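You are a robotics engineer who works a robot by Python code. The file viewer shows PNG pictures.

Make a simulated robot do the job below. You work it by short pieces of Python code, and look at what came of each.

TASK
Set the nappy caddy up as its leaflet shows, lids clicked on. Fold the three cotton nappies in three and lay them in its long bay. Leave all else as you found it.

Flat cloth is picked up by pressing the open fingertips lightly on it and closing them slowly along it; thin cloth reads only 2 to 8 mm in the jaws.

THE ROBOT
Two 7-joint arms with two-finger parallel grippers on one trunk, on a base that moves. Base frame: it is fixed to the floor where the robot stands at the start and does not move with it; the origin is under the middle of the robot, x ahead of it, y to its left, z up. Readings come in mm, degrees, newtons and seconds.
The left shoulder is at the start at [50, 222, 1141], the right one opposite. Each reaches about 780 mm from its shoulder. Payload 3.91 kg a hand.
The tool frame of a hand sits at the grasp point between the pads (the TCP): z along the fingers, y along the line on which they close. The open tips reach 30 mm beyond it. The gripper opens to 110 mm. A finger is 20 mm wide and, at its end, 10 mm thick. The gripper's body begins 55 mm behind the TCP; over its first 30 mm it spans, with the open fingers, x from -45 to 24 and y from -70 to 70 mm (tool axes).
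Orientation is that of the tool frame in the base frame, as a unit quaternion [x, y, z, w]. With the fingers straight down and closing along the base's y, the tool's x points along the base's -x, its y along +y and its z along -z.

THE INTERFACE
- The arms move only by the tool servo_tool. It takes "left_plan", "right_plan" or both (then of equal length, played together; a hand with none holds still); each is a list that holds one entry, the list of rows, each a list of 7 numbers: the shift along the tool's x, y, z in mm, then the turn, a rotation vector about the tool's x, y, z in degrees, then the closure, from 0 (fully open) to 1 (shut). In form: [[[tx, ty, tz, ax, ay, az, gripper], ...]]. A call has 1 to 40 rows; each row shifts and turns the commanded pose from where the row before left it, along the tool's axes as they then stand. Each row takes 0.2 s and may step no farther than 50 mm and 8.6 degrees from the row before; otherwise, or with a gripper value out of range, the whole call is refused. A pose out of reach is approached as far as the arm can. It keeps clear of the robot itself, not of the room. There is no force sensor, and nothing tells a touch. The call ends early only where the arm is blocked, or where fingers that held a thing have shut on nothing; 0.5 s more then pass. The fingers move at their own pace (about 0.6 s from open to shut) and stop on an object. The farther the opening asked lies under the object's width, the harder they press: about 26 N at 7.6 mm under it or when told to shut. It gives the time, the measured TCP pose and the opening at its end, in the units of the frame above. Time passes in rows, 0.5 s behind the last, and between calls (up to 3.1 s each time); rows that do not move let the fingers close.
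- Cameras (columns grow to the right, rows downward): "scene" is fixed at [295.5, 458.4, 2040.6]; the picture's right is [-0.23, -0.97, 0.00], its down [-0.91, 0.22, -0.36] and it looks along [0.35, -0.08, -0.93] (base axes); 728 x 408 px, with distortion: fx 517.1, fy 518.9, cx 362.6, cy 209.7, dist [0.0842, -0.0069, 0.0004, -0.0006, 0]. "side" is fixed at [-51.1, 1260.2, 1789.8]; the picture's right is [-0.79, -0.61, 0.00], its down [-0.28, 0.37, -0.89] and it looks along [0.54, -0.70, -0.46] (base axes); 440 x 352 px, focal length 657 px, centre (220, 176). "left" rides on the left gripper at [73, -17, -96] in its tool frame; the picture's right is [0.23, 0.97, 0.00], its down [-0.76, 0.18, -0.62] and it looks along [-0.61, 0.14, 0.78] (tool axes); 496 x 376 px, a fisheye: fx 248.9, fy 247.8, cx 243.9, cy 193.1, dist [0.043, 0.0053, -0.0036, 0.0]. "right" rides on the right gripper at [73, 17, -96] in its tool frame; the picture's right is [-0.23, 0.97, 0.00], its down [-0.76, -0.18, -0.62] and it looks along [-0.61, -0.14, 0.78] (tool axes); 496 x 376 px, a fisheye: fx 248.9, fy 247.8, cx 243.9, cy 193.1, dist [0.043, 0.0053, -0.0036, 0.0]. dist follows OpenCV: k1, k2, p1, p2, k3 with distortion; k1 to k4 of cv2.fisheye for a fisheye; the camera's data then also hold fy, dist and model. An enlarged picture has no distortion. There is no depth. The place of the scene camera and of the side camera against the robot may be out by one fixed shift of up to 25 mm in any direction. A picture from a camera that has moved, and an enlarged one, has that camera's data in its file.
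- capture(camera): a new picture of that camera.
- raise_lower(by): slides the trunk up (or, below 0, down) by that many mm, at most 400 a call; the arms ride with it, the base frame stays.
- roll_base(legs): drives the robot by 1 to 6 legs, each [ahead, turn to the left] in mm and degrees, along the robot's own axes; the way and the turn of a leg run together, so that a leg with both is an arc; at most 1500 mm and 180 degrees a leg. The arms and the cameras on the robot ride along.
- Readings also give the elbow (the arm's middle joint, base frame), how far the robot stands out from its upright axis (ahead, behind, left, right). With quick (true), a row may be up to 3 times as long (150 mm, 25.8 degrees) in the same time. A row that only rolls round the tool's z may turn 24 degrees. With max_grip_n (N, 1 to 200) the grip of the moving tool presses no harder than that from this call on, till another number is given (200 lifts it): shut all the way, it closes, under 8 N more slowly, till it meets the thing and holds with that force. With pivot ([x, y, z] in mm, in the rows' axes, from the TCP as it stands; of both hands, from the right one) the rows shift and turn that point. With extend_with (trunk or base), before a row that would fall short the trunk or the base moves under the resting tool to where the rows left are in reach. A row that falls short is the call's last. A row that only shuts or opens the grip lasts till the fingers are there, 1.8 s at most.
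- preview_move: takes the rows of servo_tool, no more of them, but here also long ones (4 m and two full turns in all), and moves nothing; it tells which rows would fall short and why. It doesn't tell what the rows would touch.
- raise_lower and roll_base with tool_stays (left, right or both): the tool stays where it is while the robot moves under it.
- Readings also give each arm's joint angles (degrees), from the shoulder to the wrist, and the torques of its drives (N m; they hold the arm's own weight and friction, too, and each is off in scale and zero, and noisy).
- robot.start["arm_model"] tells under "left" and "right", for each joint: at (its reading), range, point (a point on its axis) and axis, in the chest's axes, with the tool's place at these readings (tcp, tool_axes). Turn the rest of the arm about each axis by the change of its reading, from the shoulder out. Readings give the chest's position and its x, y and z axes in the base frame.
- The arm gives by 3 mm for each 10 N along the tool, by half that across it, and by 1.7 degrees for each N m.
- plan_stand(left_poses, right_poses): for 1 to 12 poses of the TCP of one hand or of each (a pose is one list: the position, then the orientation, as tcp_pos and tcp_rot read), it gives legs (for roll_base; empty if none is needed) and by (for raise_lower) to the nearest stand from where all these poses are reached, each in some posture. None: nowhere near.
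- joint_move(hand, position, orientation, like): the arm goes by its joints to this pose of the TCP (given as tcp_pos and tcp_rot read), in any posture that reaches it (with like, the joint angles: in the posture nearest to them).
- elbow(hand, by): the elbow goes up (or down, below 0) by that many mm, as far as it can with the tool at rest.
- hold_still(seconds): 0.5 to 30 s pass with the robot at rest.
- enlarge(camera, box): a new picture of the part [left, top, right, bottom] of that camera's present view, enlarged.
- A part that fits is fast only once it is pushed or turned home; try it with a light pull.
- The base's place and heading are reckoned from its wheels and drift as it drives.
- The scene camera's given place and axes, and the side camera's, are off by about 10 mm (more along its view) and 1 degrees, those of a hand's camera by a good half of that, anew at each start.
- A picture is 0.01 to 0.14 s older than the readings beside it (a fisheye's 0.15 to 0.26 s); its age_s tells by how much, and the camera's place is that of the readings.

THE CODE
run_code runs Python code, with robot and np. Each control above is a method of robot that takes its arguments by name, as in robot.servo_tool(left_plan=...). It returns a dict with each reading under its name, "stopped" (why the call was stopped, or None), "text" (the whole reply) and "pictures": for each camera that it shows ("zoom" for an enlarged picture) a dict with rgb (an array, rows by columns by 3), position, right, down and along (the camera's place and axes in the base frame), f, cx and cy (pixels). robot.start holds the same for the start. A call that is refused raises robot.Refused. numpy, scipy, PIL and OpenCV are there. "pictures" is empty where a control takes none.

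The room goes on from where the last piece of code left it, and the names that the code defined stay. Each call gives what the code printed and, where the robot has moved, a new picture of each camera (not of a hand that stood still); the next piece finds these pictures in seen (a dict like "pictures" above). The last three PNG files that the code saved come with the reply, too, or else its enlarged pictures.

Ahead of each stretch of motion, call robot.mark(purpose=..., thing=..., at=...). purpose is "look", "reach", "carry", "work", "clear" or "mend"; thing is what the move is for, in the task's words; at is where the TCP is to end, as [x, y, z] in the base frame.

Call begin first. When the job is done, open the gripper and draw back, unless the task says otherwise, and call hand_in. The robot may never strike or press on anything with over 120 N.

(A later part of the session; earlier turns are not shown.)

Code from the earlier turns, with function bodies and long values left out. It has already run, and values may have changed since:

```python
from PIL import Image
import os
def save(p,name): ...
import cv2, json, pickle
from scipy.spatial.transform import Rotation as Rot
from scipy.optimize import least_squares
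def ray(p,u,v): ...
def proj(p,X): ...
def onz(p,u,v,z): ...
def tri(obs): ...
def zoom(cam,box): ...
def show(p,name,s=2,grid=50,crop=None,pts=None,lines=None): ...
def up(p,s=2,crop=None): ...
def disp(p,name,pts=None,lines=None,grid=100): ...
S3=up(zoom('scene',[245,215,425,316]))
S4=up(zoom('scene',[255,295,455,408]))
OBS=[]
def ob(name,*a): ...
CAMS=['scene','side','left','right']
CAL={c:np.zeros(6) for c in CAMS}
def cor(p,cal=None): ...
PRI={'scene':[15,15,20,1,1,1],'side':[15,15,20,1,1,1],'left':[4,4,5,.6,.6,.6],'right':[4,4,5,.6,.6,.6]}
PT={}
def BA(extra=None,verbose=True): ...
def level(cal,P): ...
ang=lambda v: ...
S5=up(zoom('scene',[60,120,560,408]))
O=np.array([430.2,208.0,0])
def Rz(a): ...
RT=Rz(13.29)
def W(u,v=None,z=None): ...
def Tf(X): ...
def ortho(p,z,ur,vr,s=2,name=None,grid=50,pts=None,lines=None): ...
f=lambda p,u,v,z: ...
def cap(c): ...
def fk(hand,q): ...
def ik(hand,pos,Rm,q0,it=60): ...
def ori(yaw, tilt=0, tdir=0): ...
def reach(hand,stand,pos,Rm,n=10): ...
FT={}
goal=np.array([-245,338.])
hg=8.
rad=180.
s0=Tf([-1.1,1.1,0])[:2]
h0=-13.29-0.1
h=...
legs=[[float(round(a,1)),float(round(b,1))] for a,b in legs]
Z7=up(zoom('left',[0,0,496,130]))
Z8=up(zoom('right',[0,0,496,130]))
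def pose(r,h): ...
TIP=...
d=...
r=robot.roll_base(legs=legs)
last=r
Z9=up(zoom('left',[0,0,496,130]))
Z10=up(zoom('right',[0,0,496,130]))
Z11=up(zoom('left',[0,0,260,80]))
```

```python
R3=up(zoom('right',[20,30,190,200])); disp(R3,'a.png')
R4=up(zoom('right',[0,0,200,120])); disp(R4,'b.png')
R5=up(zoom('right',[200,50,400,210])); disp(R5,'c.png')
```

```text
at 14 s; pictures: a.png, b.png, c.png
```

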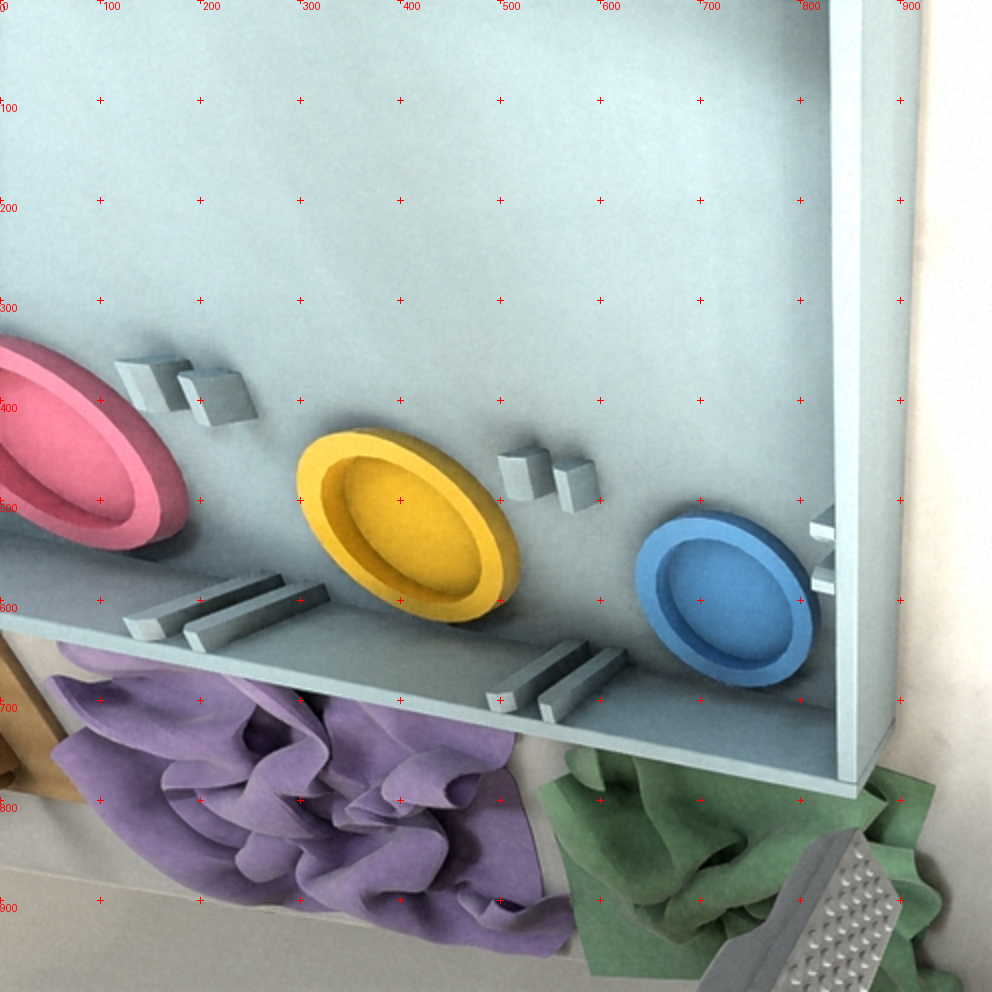

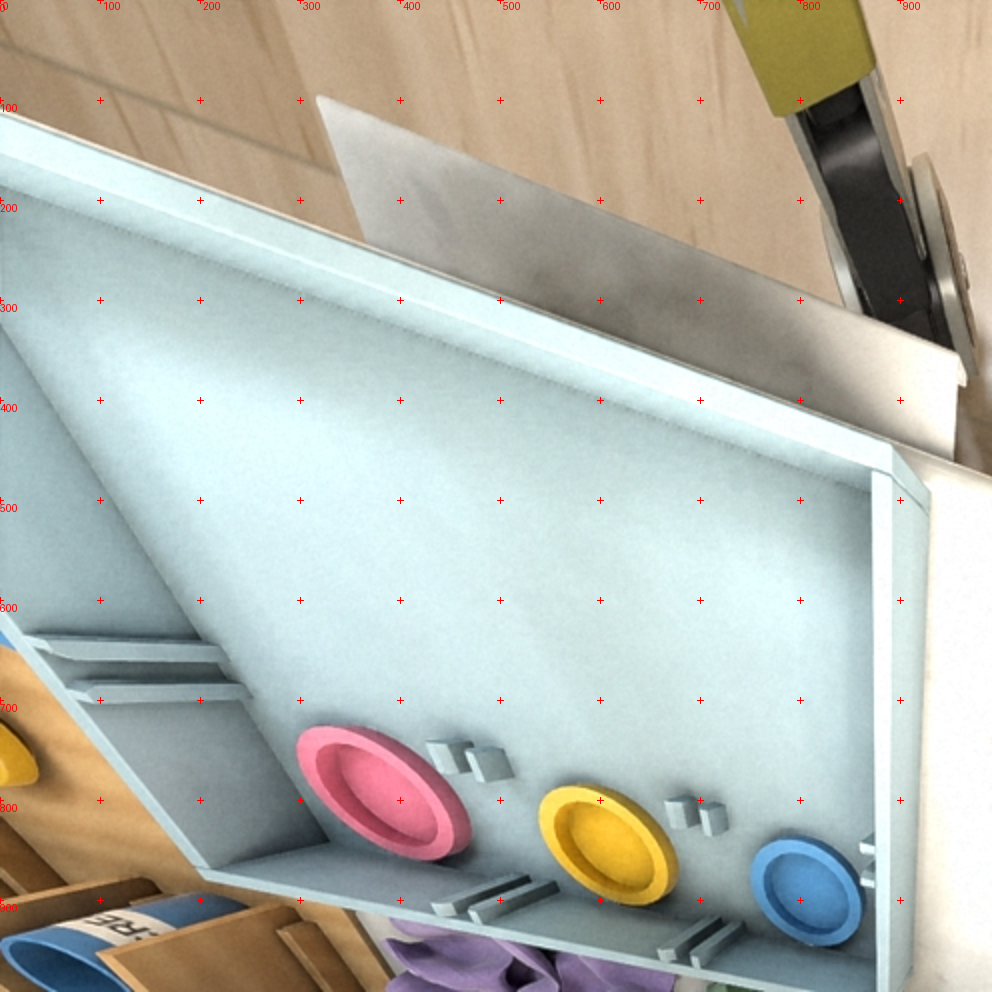

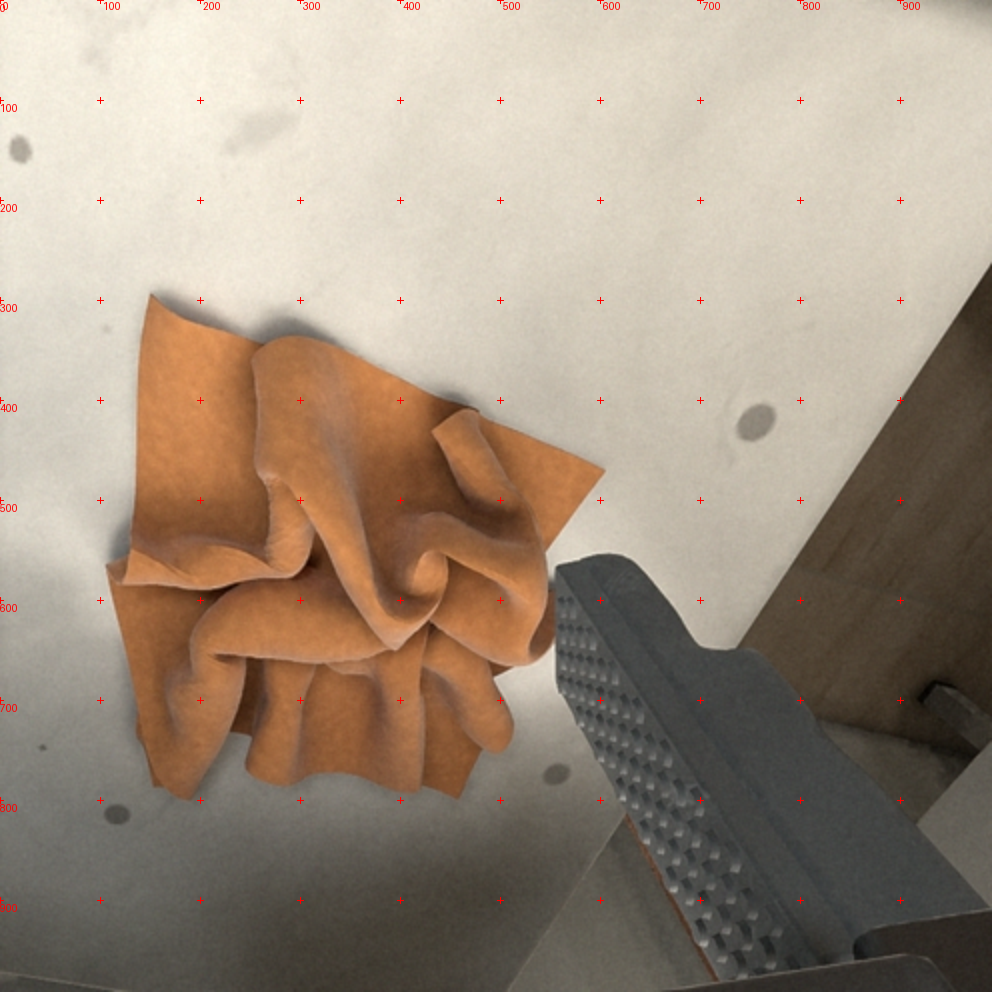

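```python
for p in (R3,R4,R5,Z11,Z9,Z10): p['ep']=1
EP=1; EPC={1:np.array([67.3,441.5,0])}; DR={1:np.zeros(6)}
_zoom0=zoom
def zoom(cam,box):
    p=_zoom0(cam,box); p['ep']=EP; return p
def cap(c):
    p=robot.capture(camera=c)['pictures'][c]; p['cam']=c; p['ep']=EP; return p
def epT(e,dr=None):
    if e==0: return np.eye(3),np.zeros(3)
    x=(DR if dr is None else dr)[e]; Rm=Rot.from_rotvec(np.radians(x[3:])).as_matrix(); c=EPC[e]
    return Rm,c-Rm@c+x[:3]
def cor(p,cal=None,dr=None):
    x=(CAL if cal is None else cal)[p['cam']]
    M=np.stack([p['right'],p['down'],p['along']],1)
    q=dict(p); pos=p['position']+M@x[:3]
    M2=M@Rot.from_rotvec(np.radians(x[3:])).as_matrix()
    if p['cam'] in('left','right') and p.get('ep',0):
        Rm,t=epT(p['ep'],dr); pos=Rm@pos+t; M2=Rm@M2
    q['position']=pos; q['right'],q['down'],q['along']=M2.T
    return q
ob('tNL',(Z11,315,592),(R4,892,445)); ob('bNL',(Z11,422,592),(R4,930,492)); ob('tFL',(Z11,326,896),(R3,856,798)); ob('tFR',(R4,204,879))
ob('fh',(R4,316,96)); ob('ringY',(R3,403,527)); ob('ringB',(R3,727,602),(S3,385,684)); ob('ringP',(R4,376,793))
ob('sp1',(S5,396,468),(R5,117,814)); ob('sp2',(S5,193,653),(R5,556,774)); ob('sp3',(S4,93,547),(R5,21,149),(Z11,483,748))
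ob('AnL',(R4,96,956))
def level(cal,P):
    r=[]
    for g in [['tFR','tNR','tNL','tFL'],['bdNL','bdNR'],['sp1','sp2','sp3'],['lidP','lidB','lidY'],['LnR','LnL','LfL','LfR'],['HfL','HfR','HnL','HnR'],['AfL','AfR','AnL','AnR','BfL','BfR','BnL','BnR'],['potP','potY','potB'],['ringP','ringY','ringB']]:
        z=np.array([P[n][2] for n in g]); r+=list((z-z.mean())/.5)
    r+=list((P['tNR']-P['bNR'])[:2]/.5)+list((P['tNL']-P['bNL'])[:2]/.5)
    a=P['tFR']-P['tNR']; b=P['tNL']-P['tNR']; r.append(a@b/np.linalg.norm(b)/.5); r+=list((P['tFL']-P['tNL']-a)[:2]/.5)
    for c,k,sg,a,b in TIP:
        p0,Rm=pose(robot.start,c); q=cor(FT[(c,k)],cal)
        for uv,xx in ((a,9.4),(b,-9.4)):
            o,d=ray(q,uv[0]*2,uv[1]*2); o=Rm.T@(o-p0); d=Rm.T@d
            r+=list(((o+d*(30-o[2])/d[2])[:2]-[xx,55.1*sg])/.35)
    return r
def BA(extra=level,verbose=True):
    names=[n for n in dict.fromkeys(o[0] for o in OBS) if len({(tuple(o[1]['position'])) for o in OBS if o[0]==n})>1]
    obs=[o for o in OBS if o[0] in names]; eps=list(DR); n0=24+6*len(eps)
    x0=np.concatenate([CAL[c] for c in CAMS]+[DR[e] for e in eps]+[PT[n] if n in PT else tri([(cor(p),u,v) for m,p,u,v in obs if m==n])[0] for n in names])
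    def un(x): return {c:x[6*i:6*i+6] for i,c in enumerate(CAMS)},{e:x[24+6*i:30+6*i] for i,e in enumerate(eps)},{n:x[n0+3*i:n0+3+3*i] for i,n in enumerate(names)}
    def res(x):
        cal,dr,P=un(x); r=[]; cc={}
        for n,p,u,v in obs:
            if id(p) not in cc: cc[id(p)]=cor(p,cal,dr)
            q=cc[id(p)]; D=P[n]-q['position']; dist=D@q['along']
            if 'model' in q: e=proj(q,P[n])[0]-[u,v]
            else: e=np.array([q['f']*(D@q['right'])/dist+q['cx']-u,q['f']*(D@q['down'])/dist+q['cy']-v])
            r+=list(e*dist/q['f']/0.5)
        for c in CAMS: r+=list(cal[c]/PRI[c])
        for e in eps: r+=list(dr[e]/[20,20,.5,.03,.03,2])
        if extra: r+=list(extra(cal,P))
        return np.array(r)
    s=least_squares(res,x0,loss='soft_l1',f_scale=2,max_nfev=15); cal,dr,P=un(s.x); CAL.update(cal); PT.update(P); DR.update(dr)
    r=res(s.x)
    global O,RT,TA
    O=np.r_[PT['tNR'][:2],0]; TA=ang(PT['tNL']+PT['tFL']-PT['tNR']-PT['tFR'])-90; RT=Rz(TA)
    for c in CAMS: print(c,np.round(cal[c],2).tolist())
    print({e:np.round(DR[e],2).tolist() for e in DR},O,round(TA,2))
    if verbose:
        for n in names: print(n,Tf(P[n]),[ (obs[i][1]['cam'][:2],round(float(np.hypot(*r[2*i:2*i+2]))*.5,1)) for i in range(len(obs)) if obs[i][0]==n])
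    return s
s=BA()
```

```text
scene [14.57, -5.14, 10.34, 0.04, -0.84, -1.12]
side [-3.7, 3.96, 4.17, 0.51, -0.4, -0.14]
left [3.43, 0.07, 2.17, -0.49, -0.54, 0.28]
right [0.74, -3.56, -0.74, -0.37, 0.09, 0.9]
{1: [-1.96, 0.47, 0.12, 0.05, -0.1, 0.71]} [430.6 208.6   0. ] 13.38
tFL [253.4 372.5 924.3] [('sc', 0.2), ('le', 4.0), ('ri', 1.4)]
tFR [255.3  -1.5 913.2] [('sc', 0.3), ('si', 0.7), ('ri', 0.5), ('sc', 0.1), ('ri', 0.7)]
tNR [  0.    0.  913.5] [('sc', 0.1), ('si', 1.3), ('le', 0.3), ('ri', 0.6)]
tNL [  1.9 374.  914.3] [('le', 0.1), ('sc', 0.8), ('le', 4.4), ('ri', 5.3)]
bNR [ -0.1   0.1 850.3] [('le', 0.5), ('ri', 0.5)]
bNL [  3.3 374.1 849.6] [('le', 0.5), ('le', 5.6), ('ri', 3.1)]
bdNL [ 15.4 -17.4 851.5] [('sc', 0.8), ('le', 0.5), ('ri', 1.5)]
bdNR [  14.9 -217.9  850.9] [('sc', 0.3), ('si', 0.3)]
fh [-46.8 140.4 827.8] [('sc', 1.0), ('ri', 1.2), ('ri', 6.1)]
lidP [ 61.7 -75.6 870.6] [('sc', 0.4), ('si', 1.1), ('ri', 2.2), ('le', 1.0)]
lidB [143.3 -59.7 870.1] [('sc', 1.0), ('ri', 1.3)]
lidY [ 224.7 -150.9  870.1] [('sc', 0.2), ('si', 0.1)]
LnR [  24.8 -201.6  926.8] [('sc', 0.4), ('si', 0.4), ('ri', 2.3)]
LnL [  24.7 -194.4  926.6] [('sc', 0.4), ('si', 0.3), ('ri', 1.3)]
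LfL [ 384.6 -196.3  926.9] [('sc', 0.2), ('si', 0.3)]
LfR [ 384.6 -203.2  926.9] [('sc', 0.4), ('si', 0.3)]
HfL [ 273.9 -194.9  982.9] [('sc', 0.1), ('si', 0.3)]
HfR [ 274.1 -202.3  982.6] [('sc', 0.5), ('si', 0.4)]
HnL [ 134.1 -194.5  983.1] [('sc', 0.3), ('si', 0.4)]
HnR [ 134.2 -201.6  983. ] [('sc', 0.2), ('si', 0.3)]
AfL [386.7 -49.9 937.9] [('sc', 0.4), ('si', 0.2)]
AfR [387.1 -56.9 937.8] [('sc', 0.6), ('si', 0.2)]
AnL [302.5 -50.  938.6] [('sc', 0.5), ('si', 0.5), ('ri', 5.4)]
AnR [303.1 -56.5 937.9] [('sc', 0.3), ('si', 0.4)]
BfL [ 386.8 -130.2  937.7] [('sc', 0.5), ('si', 0.1)]
BfR [ 387.1 -137.1  937.5] [('sc', 1.1), ('si', 0.6)]
BnL [ 302.9 -130.   937.9] [('sc', 0.4), ('si', 0.6)]
BnR [ 303.1 -137.   937.9] [('sc', 0.1), ('si', 0.2)]
potP [  70.2 -153.6  931.8] [('sc', 0.1), ('si', 0.1)]
potY [ 144.2 -136.8  931.8] [('sc', 0.1), ('si', 0.1)]
potB [331.1 -94.3 932.1] [('sc', 0.3), ('si', 0.4)]
ringP [204.7  65.  866.4] [('sc', 0.5), ('si', 1.0), ('ri', 1.9)]
ringY [204.7 186.7 866.7] [('sc', 0.6), ('ri', 0.2), ('ri', 2.1)]
ringB [197.8 308.6 898.5] [('ri', 10.7), ('sc', 2.2)]
sp1 [321.7 482.7 889.6] [('sc', 5.3), ('ri', 10.4)]
sp2 [269.  672.7 862.9] [('sc', 8.6), ('ri', 3.1)]
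sp3 [ 94.7 414.  857.8] [('sc', 4.5), ('ri', 1.1), ('le', 5.7)]
at 14 s; pictures: none, as the robot has not moved
```

```python
import inspect,time
_ls=least_squares
def least_squares(f,x0,**k):
    s=_ls(f,x0,x_scale='jac'); return _ls(f,s.x,loss='soft_l1',f_scale=2,x_scale='jac',max_nfev=40)
t=time.time(); s=BA(); print(time.time()-t)
```

```text
scene [11.47, 0.62, 13.42, 0.11, -0.66, -1.15]
side [-1.16, 5.81, 10.06, 0.56, -0.34, -0.03]
left [2.86, 1.6, 1.54, 0.09, -0.24, 0.16]
right [1.68, -3.88, -3.43, -0.43, 0.2, 0.5]
{1: [-10.51, 2.01, -0.07, 0.01, 0.01, 0.63]} [427.5 209.6   0. ] 13.2
tFL [253.8 373.1 914.8] [('sc', 0.3), ('le', 0.2), ('ri', 0.3)]
tFR [253.8   0.  914.9] [('sc', 0.3), ('si', 0.7), ('ri', 0.7), ('sc', 0.4), ('ri', 0.7)]
tNR [  0.    0.  914.7] [('sc', 0.7), ('si', 1.1), ('le', 0.4), ('ri', 0.6)]
tNL [  0.1 373.2 914.9] [('le', 0.1), ('sc', 0.3), ('le', 0.6), ('ri', 0.1)]
bNR [  0.    0.  851.7] [('le', 0.0), ('ri', 0.0)]
bNL [  0.  372.8 851.8] [('le', 0.1), ('le', 0.2), ('ri', 0.0)]
bdNL [ 15.3 -17.3 853.3] [('sc', 1.2), ('le', 0.4), ('ri', 1.5)]
bdNR [  15.  -216.3  853.3] [('sc', 0.1), ('si', 0.1)]
fh [-47.3 139.5 829.6] [('sc', 0.9), ('ri', 0.2), ('ri', 0.9)]
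lidP [ 61.3 -74.7 872.7] [('sc', 0.2), ('si', 1.5), ('ri', 1.0), ('le', 0.5)]
lidB [142.4 -58.8 872.6] [('sc', 0.7), ('ri', 0.7)]
lidY [ 223.4 -149.2  872.7] [('sc', 0.2), ('si', 0.2)]
LnR [  24.9 -200.   929.3] [('sc', 0.1), ('si', 0.2), ('ri', 0.4)]
LnL [  24.9 -193.   929.1] [('sc', 0.5), ('si', 0.3), ('ri', 0.6)]
LfL [ 382.2 -193.9  929.6] [('sc', 0.3), ('si', 0.4)]
LfR [ 382.2 -200.8  929.6] [('sc', 0.2), ('si', 0.4)]
HfL [ 272.  -192.2  985.5] [('sc', 0.3), ('si', 0.4)]
HfR [ 272.2 -199.6  985.2] [('sc', 0.2), ('si', 0.4)]
HnL [ 133.2 -191.9  985.7] [('sc', 0.2), ('si', 0.3)]
HnR [ 133.2 -199.   985.5] [('sc', 0.1), ('si', 0.2)]
AfL [383.6 -47.8 941.3] [('sc', 0.2), ('si', 0.2)]
AfR [383.9 -54.8 941.2] [('sc', 0.3), ('si', 0.3)]
AnL [299.9 -47.8 942.3] [('sc', 0.6), ('si', 0.8), ('ri', 1.1)]
AnR [300.6 -54.5 941.4] [('sc', 0.3), ('si', 0.3)]
BfL [ 383.9 -127.7  941.2] [('sc', 0.2), ('si', 0.3)]
BfR [ 384.1 -134.5  941. ] [('sc', 0.7), ('si', 0.8)]
BnL [ 300.5 -127.4  941.3] [('sc', 0.6), ('si', 0.6)]
BnR [ 300.8 -134.4  941.3] [('sc', 0.1), ('si', 0.2)]
potP [  69.6 -151.5  934.6] [('sc', 0.1), ('si', 0.2)]
potY [ 143.1 -134.7  934.7] [('sc', 0.1), ('si', 0.2)]
potB [328.8 -92.4 935. ] [('sc', 0.2), ('si', 0.4)]
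ringP [202.9  65.8 868.6] [('sc', 0.4), ('si', 0.9), ('ri', 1.3)]
ringY [201.9 187.  868.4] [('sc', 1.3), ('ri', 0.4), ('ri', 0.5)]
ringB [202.3 307.3 868.3] [('ri', 0.7), ('sc', 0.7)]
sp1 [336.3 493.5 848.6] [('sc', 0.2), ('ri', 0.3)]
sp2 [266.1 682.3 848.8] [('sc', 0.1), ('ri', 0.1)]
sp3 [ 90.1 415.4 848.8] [('sc', 0.0), ('ri', 0.1), ('le', 0.2)]
1.4304239749908447
at 14 s; pictures: none, as the robot has not moved
```

```python
from scipy.spatial.transform import Slerp
def t2r(p,Rm):   # table frame -> reckoned base frame
    A,t=epT(EP); return A.T@(W(p)-t), A.T@RT@Rm
def r2t(p,Rm):
    A,t=epT(EP); return Tf(A@p+t), RT.T@A@Rm
def cur(h): return r2t(*pose(last,h))
G={'left':0.,'right':0.}
gp=lambda mm: float(np.clip(1-mm/110.2,0,1))
def yawof(Rm): return ang(-Rm[:,0])
def state():
    for h in('left','right'):
        p,Rm=cur(h); print(h,p,'yaw %.1f'%yawof(Rm),'z-axis',np.round(Rm[:,2],3).tolist(),'gap',last[h+'_finger_gap'],'q',last[h+'_joint angles'],'tq',last[h+'_joint torques'])
    print('t',last['time'],'chest',last['chest position'],'stopped',last['stopped'])
def ease(s): return s*s*(3-2*s)
def curve(pts,rad=40):
    # polyline with rounded corners -> dense points, and the share of the way at each knot
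    pts=[np.array(p,float) for p in pts]; out=[pts[0]]; kn=[0]
    for i in range(1,len(pts)-1):
        a,b,c=pts[i-1:i+2]; la,lc=np.linalg.norm(a-b),np.linalg.norm(c-b); rr=rad[i-1] if np.ndim(rad) else rad
        ra,rc=min(rr,la*.5),min(rr,lc*.5)
        A=b+(a-b)/max(la,1e-9)*ra; C=b+(c-b)/max(lc,1e-9)*rc
        for j,t in enumerate(np.linspace(0,1,13)):
            out.append((1-t)**2*A+2*t*(1-t)*b+t*t*C)
            if j==6: kn.append(len(out)-1)
    out.append(pts[-1]); kn.append(len(out)-1); out=np.array(out)
    s=np.r_[0,np.cumsum(np.linalg.norm(np.diff(out,axis=0),axis=1)+1e-6)]
    return out,s,s[kn]
def traj(h,wps,v=45,rad=40,n=None,start=None):
    # wps: (pos, R or None, gap or None); orientations between knots by the short way
    p0,Rm0=cur(h) if start is None else start[:2]; g0=G[h] if start is None else start[2]
    P=[p0];Rs=[Rm0];gs=[g0]
    for w in wps:
        P.append(np.array(w[0],float)); Rs.append(Rs[-1] if len(w)<2 or w[1] is None else w[1]); gs.append(gs[-1] if len(w)<3 or w[2] is None else gp(w[2]))
    out,s,kn=curve(P,rad); Rr=Rot.from_matrix(np.array(Rs))
    vs=v if np.ndim(v) else [v]*len(wps)
    cost=np.array([max((kn[i+1]-kn[i])/vs[i],np.degrees((Rr[i].inv()*Rr[i+1]).magnitude())/8.2,1e-3) for i in range(len(wps))])
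    ck=np.r_[0,np.cumsum(cost)]; tot=ck[-1]
    N=int(np.ceil(tot+1.5)) if n is None else n
    ta=min(1.5,N/2); t=np.arange(1,N+1.); vm=tot/(N-ta)
    c=np.where(t<ta,.5*vm*t*t/ta,np.where(t>N-ta,tot-.5*vm*(N-t)**2/ta,vm*(t-ta/2))); c=np.clip(c,0,tot)
    ss=np.interp(c,ck,kn); RR=Slerp(ck,Rr)(c).as_matrix(); gg=np.interp(c,ck,gs)
    return [(np.array([np.interp(x,s,out[:,k]) for k in range(3)]),RR[i],float(gg[i])) for i,x in enumerate(ss)]
def torows(h,T,start=None):
    p,Rm=(cur(h) if start is None else start[:2]); rows=[]
    for q,Rq,g in T:
        rows.append([*map(float,Rm.T@(q-p)),*map(float,np.degrees(Rot.from_matrix(Rm.T@Rq).as_rotvec())),g]); p,Rm=q,Rq
    return rows
CMD={}
def prev(L=None,R=None):
    k={h+'_plan':[torows(h,T)[:40]] for h,T in(('left',L),('right',R)) if T}
    print(robot.preview_move(**k)['text'])
def run(L=None,R=None,frm='meas',quiet=False,**kw):
    global last
    D={h:list(T) for h,T in(('left',L),('right',R)) if T}; n=max(len(T) for T in D.values())
    for h in D: D[h]+= [D[h][-1]]*(n-len(D[h]))
    rows={h:torows(h,D[h],start=(r2t(*CMD[h]) if frm=='cmd' and h in CMD else None)) for h in D}
    for i in range(0,n,40):
        last=robot.servo_tool(**{h+'_plan':[rows[h][i:i+40]] for h in D},**kw)
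        if last['stopped'] or 'short' in last['text']: print(last['text']); break
    for h in D:
        G[h]=D[h][-1][2]; CMD[h]=t2r(*D[h][-1][:2])
        p,Rm=cur(h); print(h,n,'rows; off',p-D[h][-1][0],np.round(np.degrees(Rot.from_matrix(Rm@D[h][-1][1].T).as_rotvec()),2).tolist(),'gap',last[h+'_finger_gap'])
    if not quiet: state()
    return last
def mark(purpose,thing,at): robot.mark(purpose=purpose,thing=thing,at=[round(float(x),1) for x in t2r(np.array(at,float),np.eye(3))[0]])
state()
T=traj('right',[((175,140,1105),ori(-75),80),((203,-196,1075),ori(-175),45),((203,-196,1040),ori(-180),45)])
print(len(T)); prev(R=T)
```

```text
left [-166.7  690.4 1136.4] yaw 27.2 z-axis [-0.0, 0.0, -1.0] gap 110.2 q [-8.1, 121.4, 27.8, 129.3, -55.0, 83.3, -132.8] tq [5.31, 6.52, 4.08, -3.02, 0.02, 0.04, -0.03]
right [ 126.5  474.5 1115.2] yaw 27.2 z-axis [-0.0, 0.0, -1.0] gap 110.2 q [105.0, 20.3, -89.0, 85.4, -76.4, 97.2, -114.0] tq [13.37, -1.17, 6.41, -4.09, 0.05, 0.07, 0.1]
t 13.9 chest [67.5, 441.7, 1190.0] stopped stopped in leg 3: the robot was blocked (the scanner: something stands in the base's way); the commanded pose is now the measured one
27
every row is in reach
at 14 s; pictures: scene, side
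```

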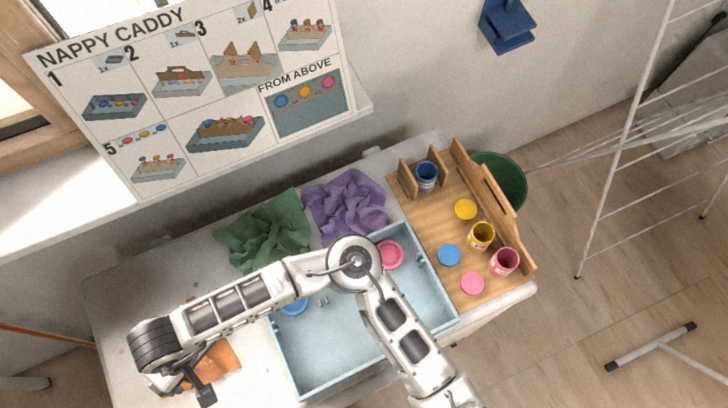

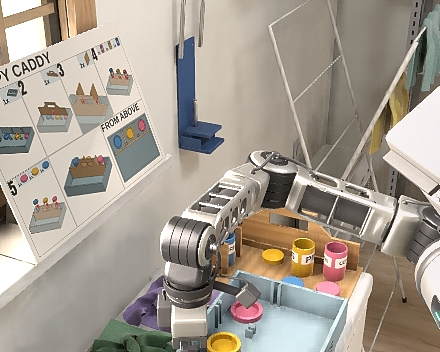

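```python
mark('reach','long divider',(203,-196,990))
run(R=T); print(last['text'])
R6=up(zoom('right',[100,20,400,260])); disp(R6,'a.png')
R7=up(zoom('right',[0,0,496,130])); disp(R7,'b.png')
```

```text
right 27 rows; off [ 1.3  0.  -0.6] [0.35, -0.03, 0.17] gap 46.1
left [-166.7  690.4 1136.4] yaw 27.2 z-axis [-0.0, 0.0, -1.0] gap 110.2 q [-8.0, 121.4, 27.8, 129.2, -54.9, 83.4, -132.8] tq [4.98, 6.7, 3.91, -3.02, 0.01, 0.04, -0.03]
right [ 204.3 -196.  1039.4] yaw -179.8 z-axis [0.0, 0.006, -1.0] gap 46.1 q [100.8, 104.6, -88.6, 72.1, -96.0, 100.5, -6.1] tq [1.35, -4.36, 5.61, -2.1, -0.03, 0.04, 0.06]
t 19.6 chest [67.5, 441.8, 1189.6] stopped None
time: 19.6
left_tcp_pos: [122.2, 841.2, 1136.4]
left_tcp_rot: [-0.34, 0.94, 0.0, 0.0]
left_finger_gap: 110.2
left_joint angles: [-8.0, 121.4, 27.8, 129.2, -54.9, 83.4, -132.8]
left_joint torques: [4.98, 6.7, 3.91, -3.02, 0.01, 0.04, -0.03]
left_elbow: [-165.0, 862.0, 1348.0]
right_tcp_pos: [677.3, 56.9, 1039.7]
right_tcp_rot: [0.994, 0.111, 0.0, -0.003]
right_finger_gap: 46.1
right_joint angles: [100.8, 104.6, -88.6, 72.1, -96.0, 100.5, -6.1]
right_joint torques: [1.35, -4.36, 5.61, -2.1, -0.03, 0.04, 0.06]
right_elbow: [394.0, 43.0, 1180.0]
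right joints allow a turn about the tool's z of: [170.0, -160.0]
trunk travel left (down, up): [-432.0, 51.0]
robot x, y, heading: [67.3, 441.5, 39.7]
stands out: [350.0, 290.0, 540.0, 760.0]
chest position: [67.5, 441.8, 1189.6]
chest axes: [[0.7685, 0.6399, 0.0], [-0.6399, 0.7685, -0.0001], [0.0, 0.0001, 1.0]]
at 20 s; pictures: scene, right, side, a.png, b.png
```

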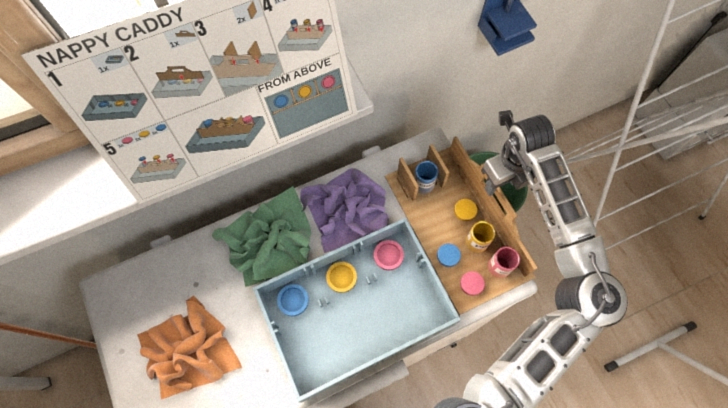

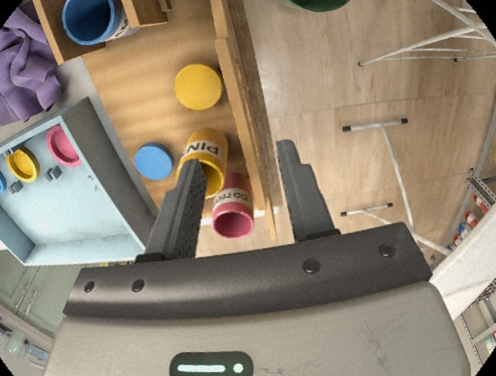

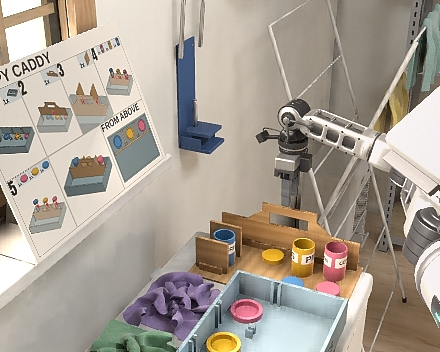

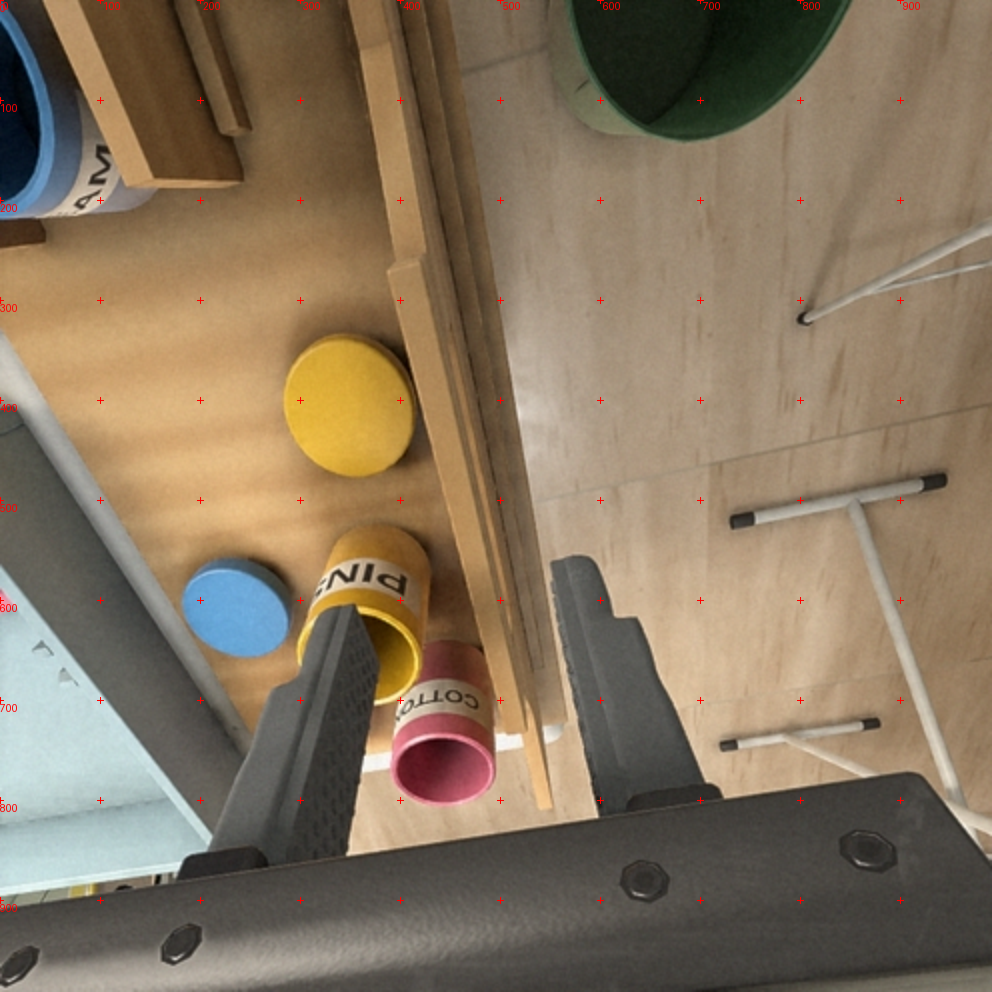

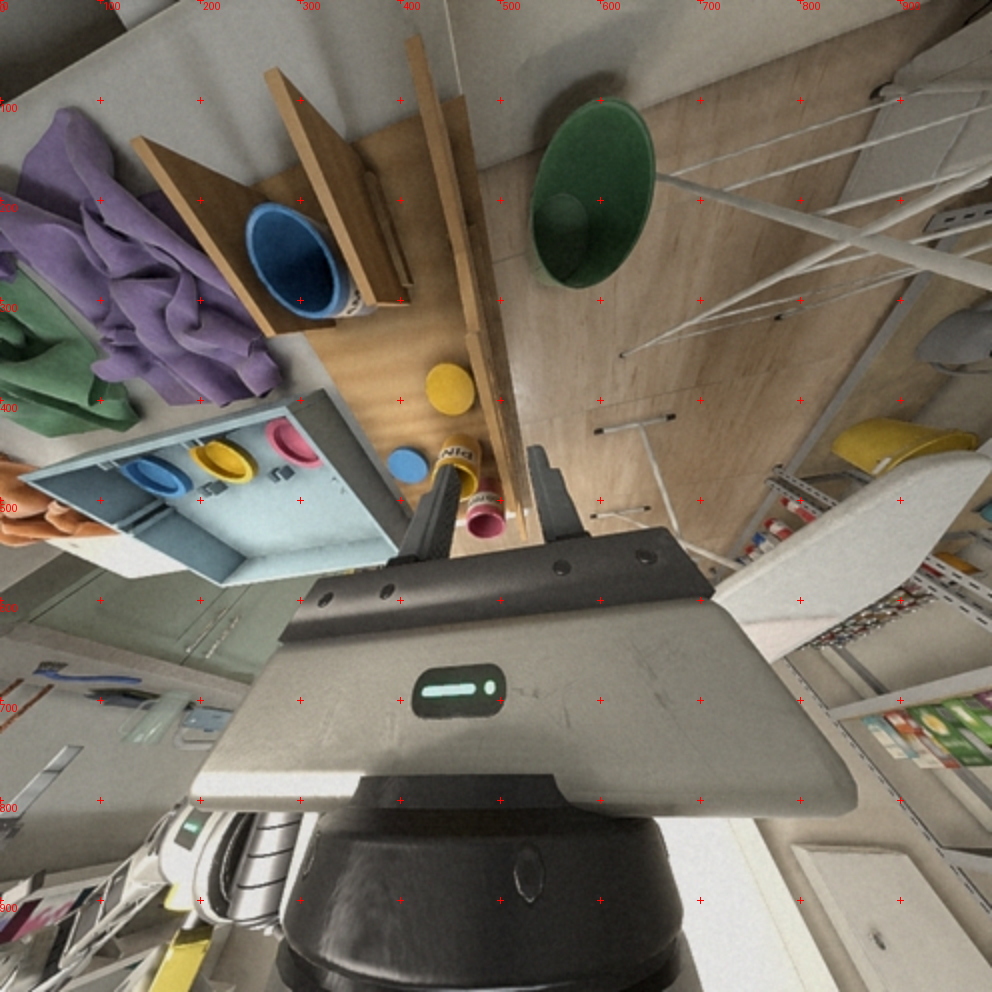

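```python
rr=robot.capture(camera='right'); print([k for k in rr])
for n,uv in dict(HfL=(389,270),HfR=(420,263),LnL=(539,811),LnR=(553,808),HnL=(506,735),HnR=(525,731),BnL=(129,187),BnR=(157,179),lidY=(349,409),lidB=(236,611),potP=(443,768)).items(): 
    print(n,proj(cor(R6),PT[n])[0]-uv); ob(n,(R6,*uv))
for n,uv in dict(LfL=(406,39),LfR=(421,35),BfL=(264,72),BfR=(278,68),AfL=(130,139),AfR=(143,136),tFL=(19,478),tNL=(222,585)).items(): 
    print(n,proj(cor(R7),PT[n])[0]-uv); ob(n,(R7,*uv))
s=BA(); state()
```

```text
['stopped', 'text', 'taken', 'pictures']
HfL [-23.7  13.7]
HfR [-20.6   9.7]
LnL [-4.  7.]
LnR [-4.7  8.4]
HnL [-9.6 16.6]
HnR [-8.4 16.9]
BnL [-27.   12.5]
BnR [-30.2  11.1]
lidY [-9.5  9.9]
lidB [-7.8 13.5]
potP [-6.6 13.8]
LfL [-12.2  -3.6]
LfR [-12.7  -6.8]
BfL [-19.7  -0.1]
BfR [-20.8  -3.5]
AfL [-21.2   4.5]
AfR [-24.1   0.9]
tFL [-9.4  4.9]
tNL [-3.9  6.4]
scene [29.11, -7.36, 11.97, -0.2, -1.56, -0.94]
side [0.02, -5.29, 12.7, 0.08, -0.44, 0.03]
left [2.55, 1.66, 2.02, 0.14, -0.13, 0.26]
right [2.16, -4.79, -4.03, -0.78, 0.06, 0.45]
{1: [-10.1, 4.16, 1.34, 0.02, -0.03, 0.83]} [428.4 209.8   0. ] 13.16
tFL [254.8 375.2 912.3] [('sc', 0.9), ('le', 0.8), ('ri', 2.3), ('ri', 1.9)]
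tFR [254.6   0.3 914.4] [('sc', 0.3), ('si', 1.0), ('ri', 0.8), ('sc', 0.4), ('ri', 2.4)]
tNR [  0.    0.  913.3] [('sc', 0.1), ('si', 0.3), ('le', 0.0), ('ri', 0.4)]
tNL [ -0.1 374.9 913.2] [('le', 0.7), ('sc', 1.0), ('le', 0.7), ('ri', 1.1), ('ri', 4.7)]
bNR [  0.1   0.1 849.7] [('le', 0.2), ('ri', 0.3)]
bNL [ -0.3 374.8 850.1] [('le', 0.3), ('le', 0.3), ('ri', 0.4)]
bdNL [ 15.7 -17.  850.9] [('sc', 0.8), ('le', 0.3), ('ri', 1.7)]
bdNR [  15.9 -214.9  850.8] [('sc', 0.1), ('si', 0.2)]
fh [-47.2 139.5 827.3] [('sc', 0.8), ('ri', 0.1), ('ri', 0.7)]
lidP [ 62.  -74.5 870.1] [('sc', 0.3), ('si', 1.7), ('ri', 0.9), ('le', 1.1)]
lidB [144.4 -58.  869.4] [('sc', 0.9), ('ri', 0.7), ('ri', 1.4)]
lidY [ 224.8 -148.6  869.5] [('sc', 0.4), ('si', 0.3), ('ri', 0.6)]
LnR [  25.8 -199.9  926.6] [('sc', 0.2), ('si', 0.5), ('ri', 0.3), ('ri', 0.6)]
LnL [  25.7 -192.6  926.7] [('sc', 0.1), ('si', 0.5), ('ri', 1.1), ('ri', 1.1)]
LfL [ 383.4 -193.5  926.3] [('sc', 0.4), ('si', 0.4), ('ri', 0.2)]
LfR [ 383.  -200.3  926.2] [('sc', 0.4), ('si', 0.4), ('ri', 0.5)]
HfL [ 273.7 -193.1  981.5] [('sc', 0.2), ('si', 0.4), ('ri', 0.5)]
HfR [ 273.6 -200.   981.5] [('sc', 0.8), ('si', 0.5), ('ri', 0.4)]
HnL [ 134.6 -192.8  981.8] [('sc', 0.4), ('si', 0.6), ('ri', 0.9)]
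HnR [ 134.7 -199.7  981.6] [('sc', 0.6), ('si', 0.4), ('ri', 1.1)]
AfL [385.9 -49.2 937.1] [('sc', 0.8), ('si', 0.5), ('ri', 0.4)]
AfR [385.6 -56.1 936.7] [('sc', 0.7), ('si', 0.7), ('ri', 0.8)]
AnL [301.2 -48.3 940.1] [('sc', 0.7), ('si', 1.4), ('ri', 6.3)]
AnR [302.3 -55.4 937.5] [('sc', 0.3), ('si', 0.6)]
BfL [ 385.8 -128.6  936.8] [('sc', 0.3), ('si', 0.2), ('ri', 0.3)]
BfR [ 385.5 -135.3  936.6] [('sc', 0.1), ('si', 1.0), ('ri', 0.5)]
BnL [ 302.4 -128.3  937.2] [('sc', 0.5), ('si', 0.8), ('ri', 0.2)]
BnR [ 302.5 -135.6  937. ] [('sc', 0.5), ('si', 0.1), ('ri', 0.4)]
potP [  71.  -151.9  931.1] [('sc', 0.6), ('si', 0.3), ('ri', 1.2)]
potY [ 144.3 -135.3  931.3] [('sc', 0.2), ('si', 0.2)]
potB [330.2 -92.8 931.6] [('sc', 0.2), ('si', 0.4)]
ringP [203.9  66.4 867.8] [('sc', 0.6), ('si', 0.6), ('ri', 0.9)]
ringY [203.6 187.7 867.1] [('sc', 0.8), ('ri', 1.2), ('ri', 0.2)]
ringB [203.8 309.1 867.1] [('ri', 0.6), ('sc', 0.5)]
sp1 [339.6 498.  846.9] [('sc', 0.3), ('ri', 0.3)]
sp2 [268.4 689.3 846.8] [('sc', 0.3), ('ri', 0.3)]
sp3 [ 90.4 418.  846.9] [('sc', 0.2), ('ri', 0.2), ('le', 0.1)]
left [-169.5  692.7 1137.9] yaw 27.4 z-axis [0.001, 0.0, -1.0] gap 110.2 q [-8.0, 121.4, 27.8, 129.2, -54.9, 83.4, -132.8] tq [4.98, 6.7, 3.91, -3.02, 0.01, 0.04, -0.03]
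right [ 205.4 -192.  1041.3] yaw -179.6 z-axis [0.001, 0.006, -1.0] gap 46.1 q [100.8, 104.6, -88.6, 72.1, -96.0, 100.5, -6.1] tq [1.35, -4.36, 5.61, -2.1, -0.03, 0.04, 0.06]
t 19.6 chest [67.5, 441.8, 1189.6] stopped None
at 20 s; pictures: none, as the robot has not moved
```

```python
print(rr['taken'],rr['text'])
R6b=up(zoom('right',[100,20,400,260])); R7b=up(zoom('right',[0,0,496,130]))
np.set_printoptions(precision=4,suppress=True)
for p in (R6,R7,R6b,R7b,seen['right']): print(p['position'],p['right'],p['along'],p['age_s'])
np.set_printoptions(precision=1,suppress=True)
for a,b in((R6,R6b),(R7,R7b)):
    print(cv2.phaseCorrelate(a['rgb'][:500].mean(2),b['rgb'][:500].mean(2)))
print(R6['f'],R6['cx'],R6['cy'],R7['f'],R7['cx'],R7['cy'],R6['rgb'].shape)
```

```text
taken
[ 751.9   56.  1136.8] [-0.0021 -1.     -0.0037] [-0.6247  0.0043 -0.7807] 0.183
[ 751.9   56.  1136.8] [-0.0021 -1.     -0.0037] [-0.6247  0.0043 -0.7807] 0.183
[ 751.9   56.  1136.8] [-0.0021 -1.     -0.0037] [-0.6247  0.0043 -0.7807] 0.183
[ 751.9   56.  1136.8] [-0.0021 -1.     -0.0037] [-0.6247  0.0043 -0.7807] 0.183
[ 751.9   56.  1136.8] [-0.0021 -1.     -0.0037] [-0.6247  0.0043 -0.7807] 0.183
((-0.010100480834580594, 0.009495137236172013), 0.8791942892614439)
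((0.009073230613410033, 0.00526631361955765), 0.950962838013532)
613.2 469.6 690.6 231.4 495.6 495.6 (992, 992, 3)
at 20 s; pictures: 061_zoom.png, 062_zoom.png
```

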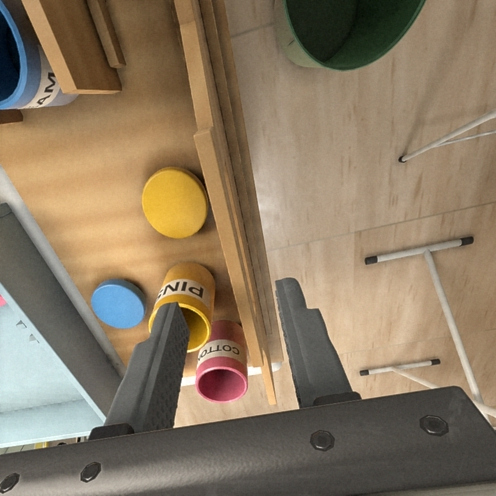

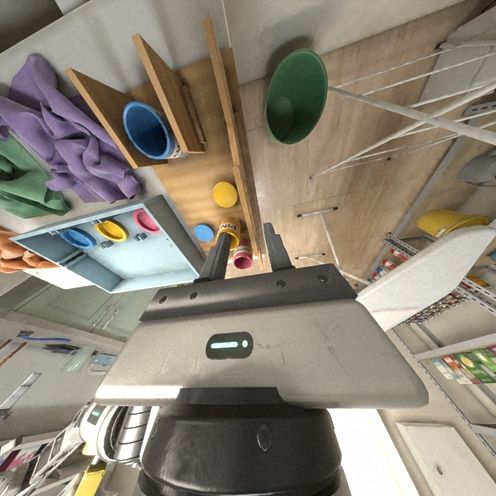

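```python
from scipy.optimize import least_squares as _ls
from scipy.sparse import lil_matrix
PE={}
pk=lambda p:(p['cam'],)+tuple(np.round(p['position'],1))
def cor(p,cal=None,dr=None,pe=None):
    x=(CAL if cal is None else cal)[p['cam']]
    M=np.stack([p['right'],p['down'],p['along']],1)
    q=dict(p); pos=p['position']+M@x[:3]
    M2=M@Rot.from_rotvec(np.radians(x[3:])).as_matrix()
    y=(PE if pe is None else pe).get(pk(p))
    if y is not None:
        pos=pos+y[:3]; M2=Rot.from_rotvec(np.radians(y[3:])).as_matrix()@M2
    if p['cam'] in('left','right') and p.get('ep',0):
        Rm,t=epT(p['ep'],dr); pos=Rm@pos+t; M2=Rm@M2
    q['position']=pos; q['right'],q['down'],q['along']=M2.T
    return q
def level(cal,P):
    r=[]
    for g in [['tFR','tNR','tNL','tFL'],['bdNL','bdNR'],['sp1','sp2','sp3'],['lidP','lidB','lidY'],['LnR','LnL','LfL','LfR'],['HfL','HfR','HnL','HnR'],['AfL','AfR','AnL','AnR','BfL','BfR','BnL','BnR'],['potP','potY','potB'],['ringP','ringY','ringB']]:
        z=np.array([P[n][2] for n in g]); r+=list((z-z.mean())/.3)
    r+=list((P['tNR']-P['bNR'])[:2]/.3)+list((P['tNL']-P['bNL'])[:2]/.3)
    a=P['tFR']-P['tNR']; b=P['tNL']-P['tNR']; r.append(a@b/np.linalg.norm(b)/.3); r+=list((P['tFL']-P['tNL']-a)[:2]/.3)
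    for c,k,sg,a,b in TIP:
        p0,Rm=pose(robot.start,c); q=cor(FT[(c,k)],cal,None,{})
        for uv,xx in ((a,9.4),(b,-9.4)):
            o,d=ray(q,uv[0]*2,uv[1]*2); o=Rm.T@(o-p0); d=Rm.T@d
            r+=list(((o+d*(30-o[2])/d[2])[:2]-[xx,55.1*sg])/.35)
    return r
def BA(extra=level,verbose=True):
    names=[n for n in dict.fromkeys(o[0] for o in OBS) if len({(tuple(o[1]['position'])) for o in OBS if o[0]==n})>1]
    obs=[o for o in OBS if o[0] in names]; eps=list(DR); ks=list(dict.fromkeys(pk(o[1]) for o in obs if o[1]['cam'] in('left','right')))
    n1=24+6*len(eps); n0=n1+6*len(ks)
    x0=np.concatenate([CAL[c] for c in CAMS]+[DR[e] for e in eps]+[PE.get(k,np.zeros(6)) for k in ks]+[PT[n] if n in PT else tri([(cor(p),u,v) for m,p,u,v in obs if m==n])[0] for n in names])
    def un(x): return {c:x[6*i:6*i+6] for i,c in enumerate(CAMS)},{e:x[24+6*i:30+6*i] for i,e in enumerate(eps)},{k:x[n1+6*i:n1+6+6*i] for i,k in enumerate(ks)},{n:x[n0+3*i:n0+3+3*i] for i,n in enumerate(names)}
    def res(x):
        cal,dr,pe,P=un(x); r=[]; cc={}
        for n,p,u,v in obs:
            if id(p) not in cc: cc[id(p)]=cor(p,cal,dr,pe)
            q=cc[id(p)]; D=P[n]-q['position']; dist=D@q['along']
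            if 'model' in q: e=proj(q,P[n])[0]-[u,v]
            else: e=np.array([q['f']*(D@q['right'])/dist+q['cx']-u,q['f']*(D@q['down'])/dist+q['cy']-v])
            r+=list(e/1.5)
        for c in CAMS: r+=list(cal[c]/PRI[c])
        for e in eps: r+=list(dr[e]/[20,20,.5,.03,.03,2])
        for k in ks: r+=list(pe[k]/[.7,.7,.7,.15,.15,.15])
        if extra: r+=list(extra(cal,P))
        return np.array(r)
    s=least_squares(res,x0); cal,dr,pe,P=un(s.x); CAL.update(cal); PT.update(P); DR.update(dr); PE.update(pe)
    r=res(s.x)
    global O,RT,TA
    O=np.r_[PT['tNR'][:2],0]; TA=ang(PT['tNL']+PT['tFL']-PT['tNR']-PT['tFR'])-90; RT=Rz(TA)
    for c in CAMS: print(c,np.round(cal[c],2).tolist())
    for k in ks: print(k[0],np.round(pe[k],2).tolist())
    print({e:np.round(DR[e],2).tolist() for e in DR},O,round(TA,2),'cost',s.cost)
    if verbose:
        for n in names: print(n,Tf(P[n]),[ (obs[i][1]['cam'][:2],round(float(np.hypot(*r[2*i:2*i+2]))*1.5,1)) for i in range(len(obs)) if obs[i][0]==n])
    return s
s=BA(); state()
```

```text
scene [17.38, -3.53, 9.97, -0.03, -1.03, -1.11]
side [-4.4, 4.96, 4.99, 0.46, -0.32, -0.12]
left [2.48, 1.37, 1.87, 0.01, -0.1, 0.19]
right [1.93, -3.96, -3.71, -0.47, 0.13, 0.35]
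right [0.15, 0.01, -0.06, -0.14, -0.05, -0.13]
left [-0.15, 0.02, -0.74, -0.08, 0.06, 0.05]
left [-0.42, -0.0, -0.18, 0.06, 0.1, -0.08]
right [0.43, -0.08, -0.31, 0.3, 0.18, -0.11]
right [-0.02, 0.09, 2.44, 0.15, 0.09, 0.14]
{1: [-9.23, 3.16, 0.4, -0.0, -0.01, 0.76]} [428.3 209.8   0. ] 13.24 cost 73.61332573264906
tFL [255.5 375.3 912.2] [('sc', 0.5), ('le', 0.9), ('ri', 1.9), ('ri', 2.3)]
tFR [255.4   0.  912.1] [('sc', 0.8), ('si', 1.2), ('ri', 1.9), ('sc', 1.2), ('ri', 2.9)]
tNR [  0.    0.  912.2] [('sc', 1.2), ('si', 2.5), ('le', 1.8), ('ri', 1.0)]
tNL [ -0.  375.2 912.3] [('le', 0.9), ('sc', 0.9), ('le', 1.8), ('ri', 0.1), ('ri', 1.2)]
bNR [  0.   -0.  848.8] [('le', 0.2), ('ri', 0.2)]
bNL [ -0.  375.1 848.8] [('le', 0.5), ('le', 0.7), ('ri', 0.3)]
bdNL [ 15.6 -17.3 850.2] [('sc', 3.7), ('le', 1.0), ('ri', 4.5)]
bdNR [  15.5 -216.7  850.2] [('sc', 0.6), ('si', 0.7)]
fh [-47.6 140.  825.9] [('sc', 2.0), ('ri', 0.4), ('ri', 2.4)]
lidP [ 62.  -75.  869.4] [('sc', 0.9), ('si', 4.6), ('ri', 3.5), ('le', 1.8)]
lidB [144.  -59.  869.2] [('sc', 1.3), ('ri', 2.7), ('ri', 2.6)]
lidY [ 225.  -149.6  869.3] [('sc', 0.9), ('si', 0.5), ('ri', 1.6)]
LnR [  25.4 -200.9  926.4] [('sc', 0.8), ('si', 1.0), ('ri', 1.3), ('ri', 1.2)]
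LnL [  25.4 -193.7  926.4] [('sc', 1.3), ('si', 1.3), ('ri', 1.9), ('ri', 2.3)]
LfL [ 384.6 -194.5  926.4] [('sc', 0.3), ('si', 1.3), ('ri', 0.6)]
LfR [ 384.2 -201.4  926.4] [('sc', 0.4), ('si', 0.7), ('ri', 0.6)]
HfL [ 274.1 -193.8  982. ] [('sc', 0.8), ('si', 0.8), ('ri', 0.3)]
HfR [ 273.9 -200.8  982. ] [('sc', 1.6), ('si', 1.8), ('ri', 0.7)]
HnL [ 134.5 -193.5  982.1] [('sc', 0.5), ('si', 1.5), ('ri', 0.4)]
HnR [ 134.6 -200.5  982. ] [('sc', 0.4), ('si', 0.9), ('ri', 1.2)]
AfL [386.8 -48.7 937.2] [('sc', 0.5), ('si', 1.6), ('ri', 1.2)]
AfR [386.6 -55.7 937.1] [('sc', 0.2), ('si', 1.4), ('ri', 1.1)]
AnL [302.6 -48.8 937.5] [('sc', 2.0), ('si', 0.5), ('ri', 5.8)]
AnR [302.9 -55.4 937.2] [('sc', 0.9), ('si', 1.3)]
BfL [ 386.8 -128.8  937.1] [('sc', 0.2), ('si', 1.2), ('ri', 0.6)]
BfR [ 386.5 -135.7  937. ] [('sc', 1.2), ('si', 2.9), ('ri', 0.7)]
BnL [ 303.  -128.6  937.2] [('sc', 1.6), ('si', 2.0), ('ri', 0.1)]
BnR [ 303.  -136.1  937.1] [('sc', 1.7), ('si', 0.5), ('ri', 1.6)]
potP [  70.6 -152.8  931. ] [('sc', 0.6), ('si', 0.1), ('ri', 1.5)]
potY [ 144.4 -135.9  931. ] [('sc', 0.4), ('si', 0.5)]
potB [331.1 -93.2 931.1] [('sc', 0.6), ('si', 1.3)]
ringP [204.8  66.2 865. ] [('sc', 0.7), ('si', 1.4), ('ri', 2.7)]
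ringY [204.1 187.8 864.9] [('sc', 2.7), ('ri', 2.1), ('ri', 2.3)]
ringB [204.3 309.1 864.9] [('ri', 2.2), ('sc', 1.2)]
sp1 [338.7 497.2 846.1] [('sc', 0.5), ('ri', 0.4)]
sp2 [268.4 688.  846.2] [('sc', 0.4), ('ri', 0.3)]
sp3 [ 90.7 418.1 846.2] [('sc', 0.3), ('ri', 0.4), ('le', 0.3)]
left [-166.9  691.9 1136.8] yaw 27.3 z-axis [0.0, -0.0, -1.0] gap 110.2 q [-8.0, 121.4, 27.8, 129.2, -54.9, 83.4, -132.8] tq [4.98, 6.7, 3.91, -3.02, 0.01, 0.04, -0.03]
right [ 205.7 -193.8 1040.2] yaw -179.7 z-axis [0.001, 0.006, -1.0] gap 46.1 q [100.8, 104.6, -88.6, 72.1, -96.0, 100.5, -6.1] tq [1.35, -4.36, 5.61, -2.1, -0.03, 0.04, 0.06]
t 19.6 chest [67.5, 441.8, 1189.6] stopped None
at 20 s; pictures: none, as the robot has not moved
```

```python
def zat(cam,X,half):
    # enlargement round a table-frame point
    p=cap(cam); u,v=proj(cor(p),W(np.array(X,float)))[0]; H,Wd=p['rgb'].shape[:2]; hh=half*H/Wd if cam in('scene','side') else half
    return zoom(cam,[max(0,u-half),max(0,v-hh),min(Wd,u+half),min(H,v+hh)])
def tile(files,name,cols=2):
    ims=[Image.open(f).convert('RGB') for f in files]; w=max(i.size[0] for i in ims); h=max(i.size[1] for i in ims)
    out=Image.new('RGB',(w*cols,h*int(np.ceil(len(ims)/cols))))
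    for k,i in enumerate(ims): out.paste(i,(w*(k%cols),h*(k//cols)))
    for f in files: os.remove(f)
    out.save(name)
fs=[]
for k,(u,v) in enumerate([(161,365),(161,10),(246,248),(246,127)]):
    p=zat('scene',(u,v,912),40); ortho(p,912.2,(u-25,u+25),(v-30,v+30),10,f't{k}.png',grid=10); fs.append(f't{k}.png')
tile(fs,'a.png')
p=zat('side',(161,10,890),35); disp(up(p,2),'b.png'); Dslot=up(p,2)
```

```text
at 20 s; pictures: a.png, b.png
```

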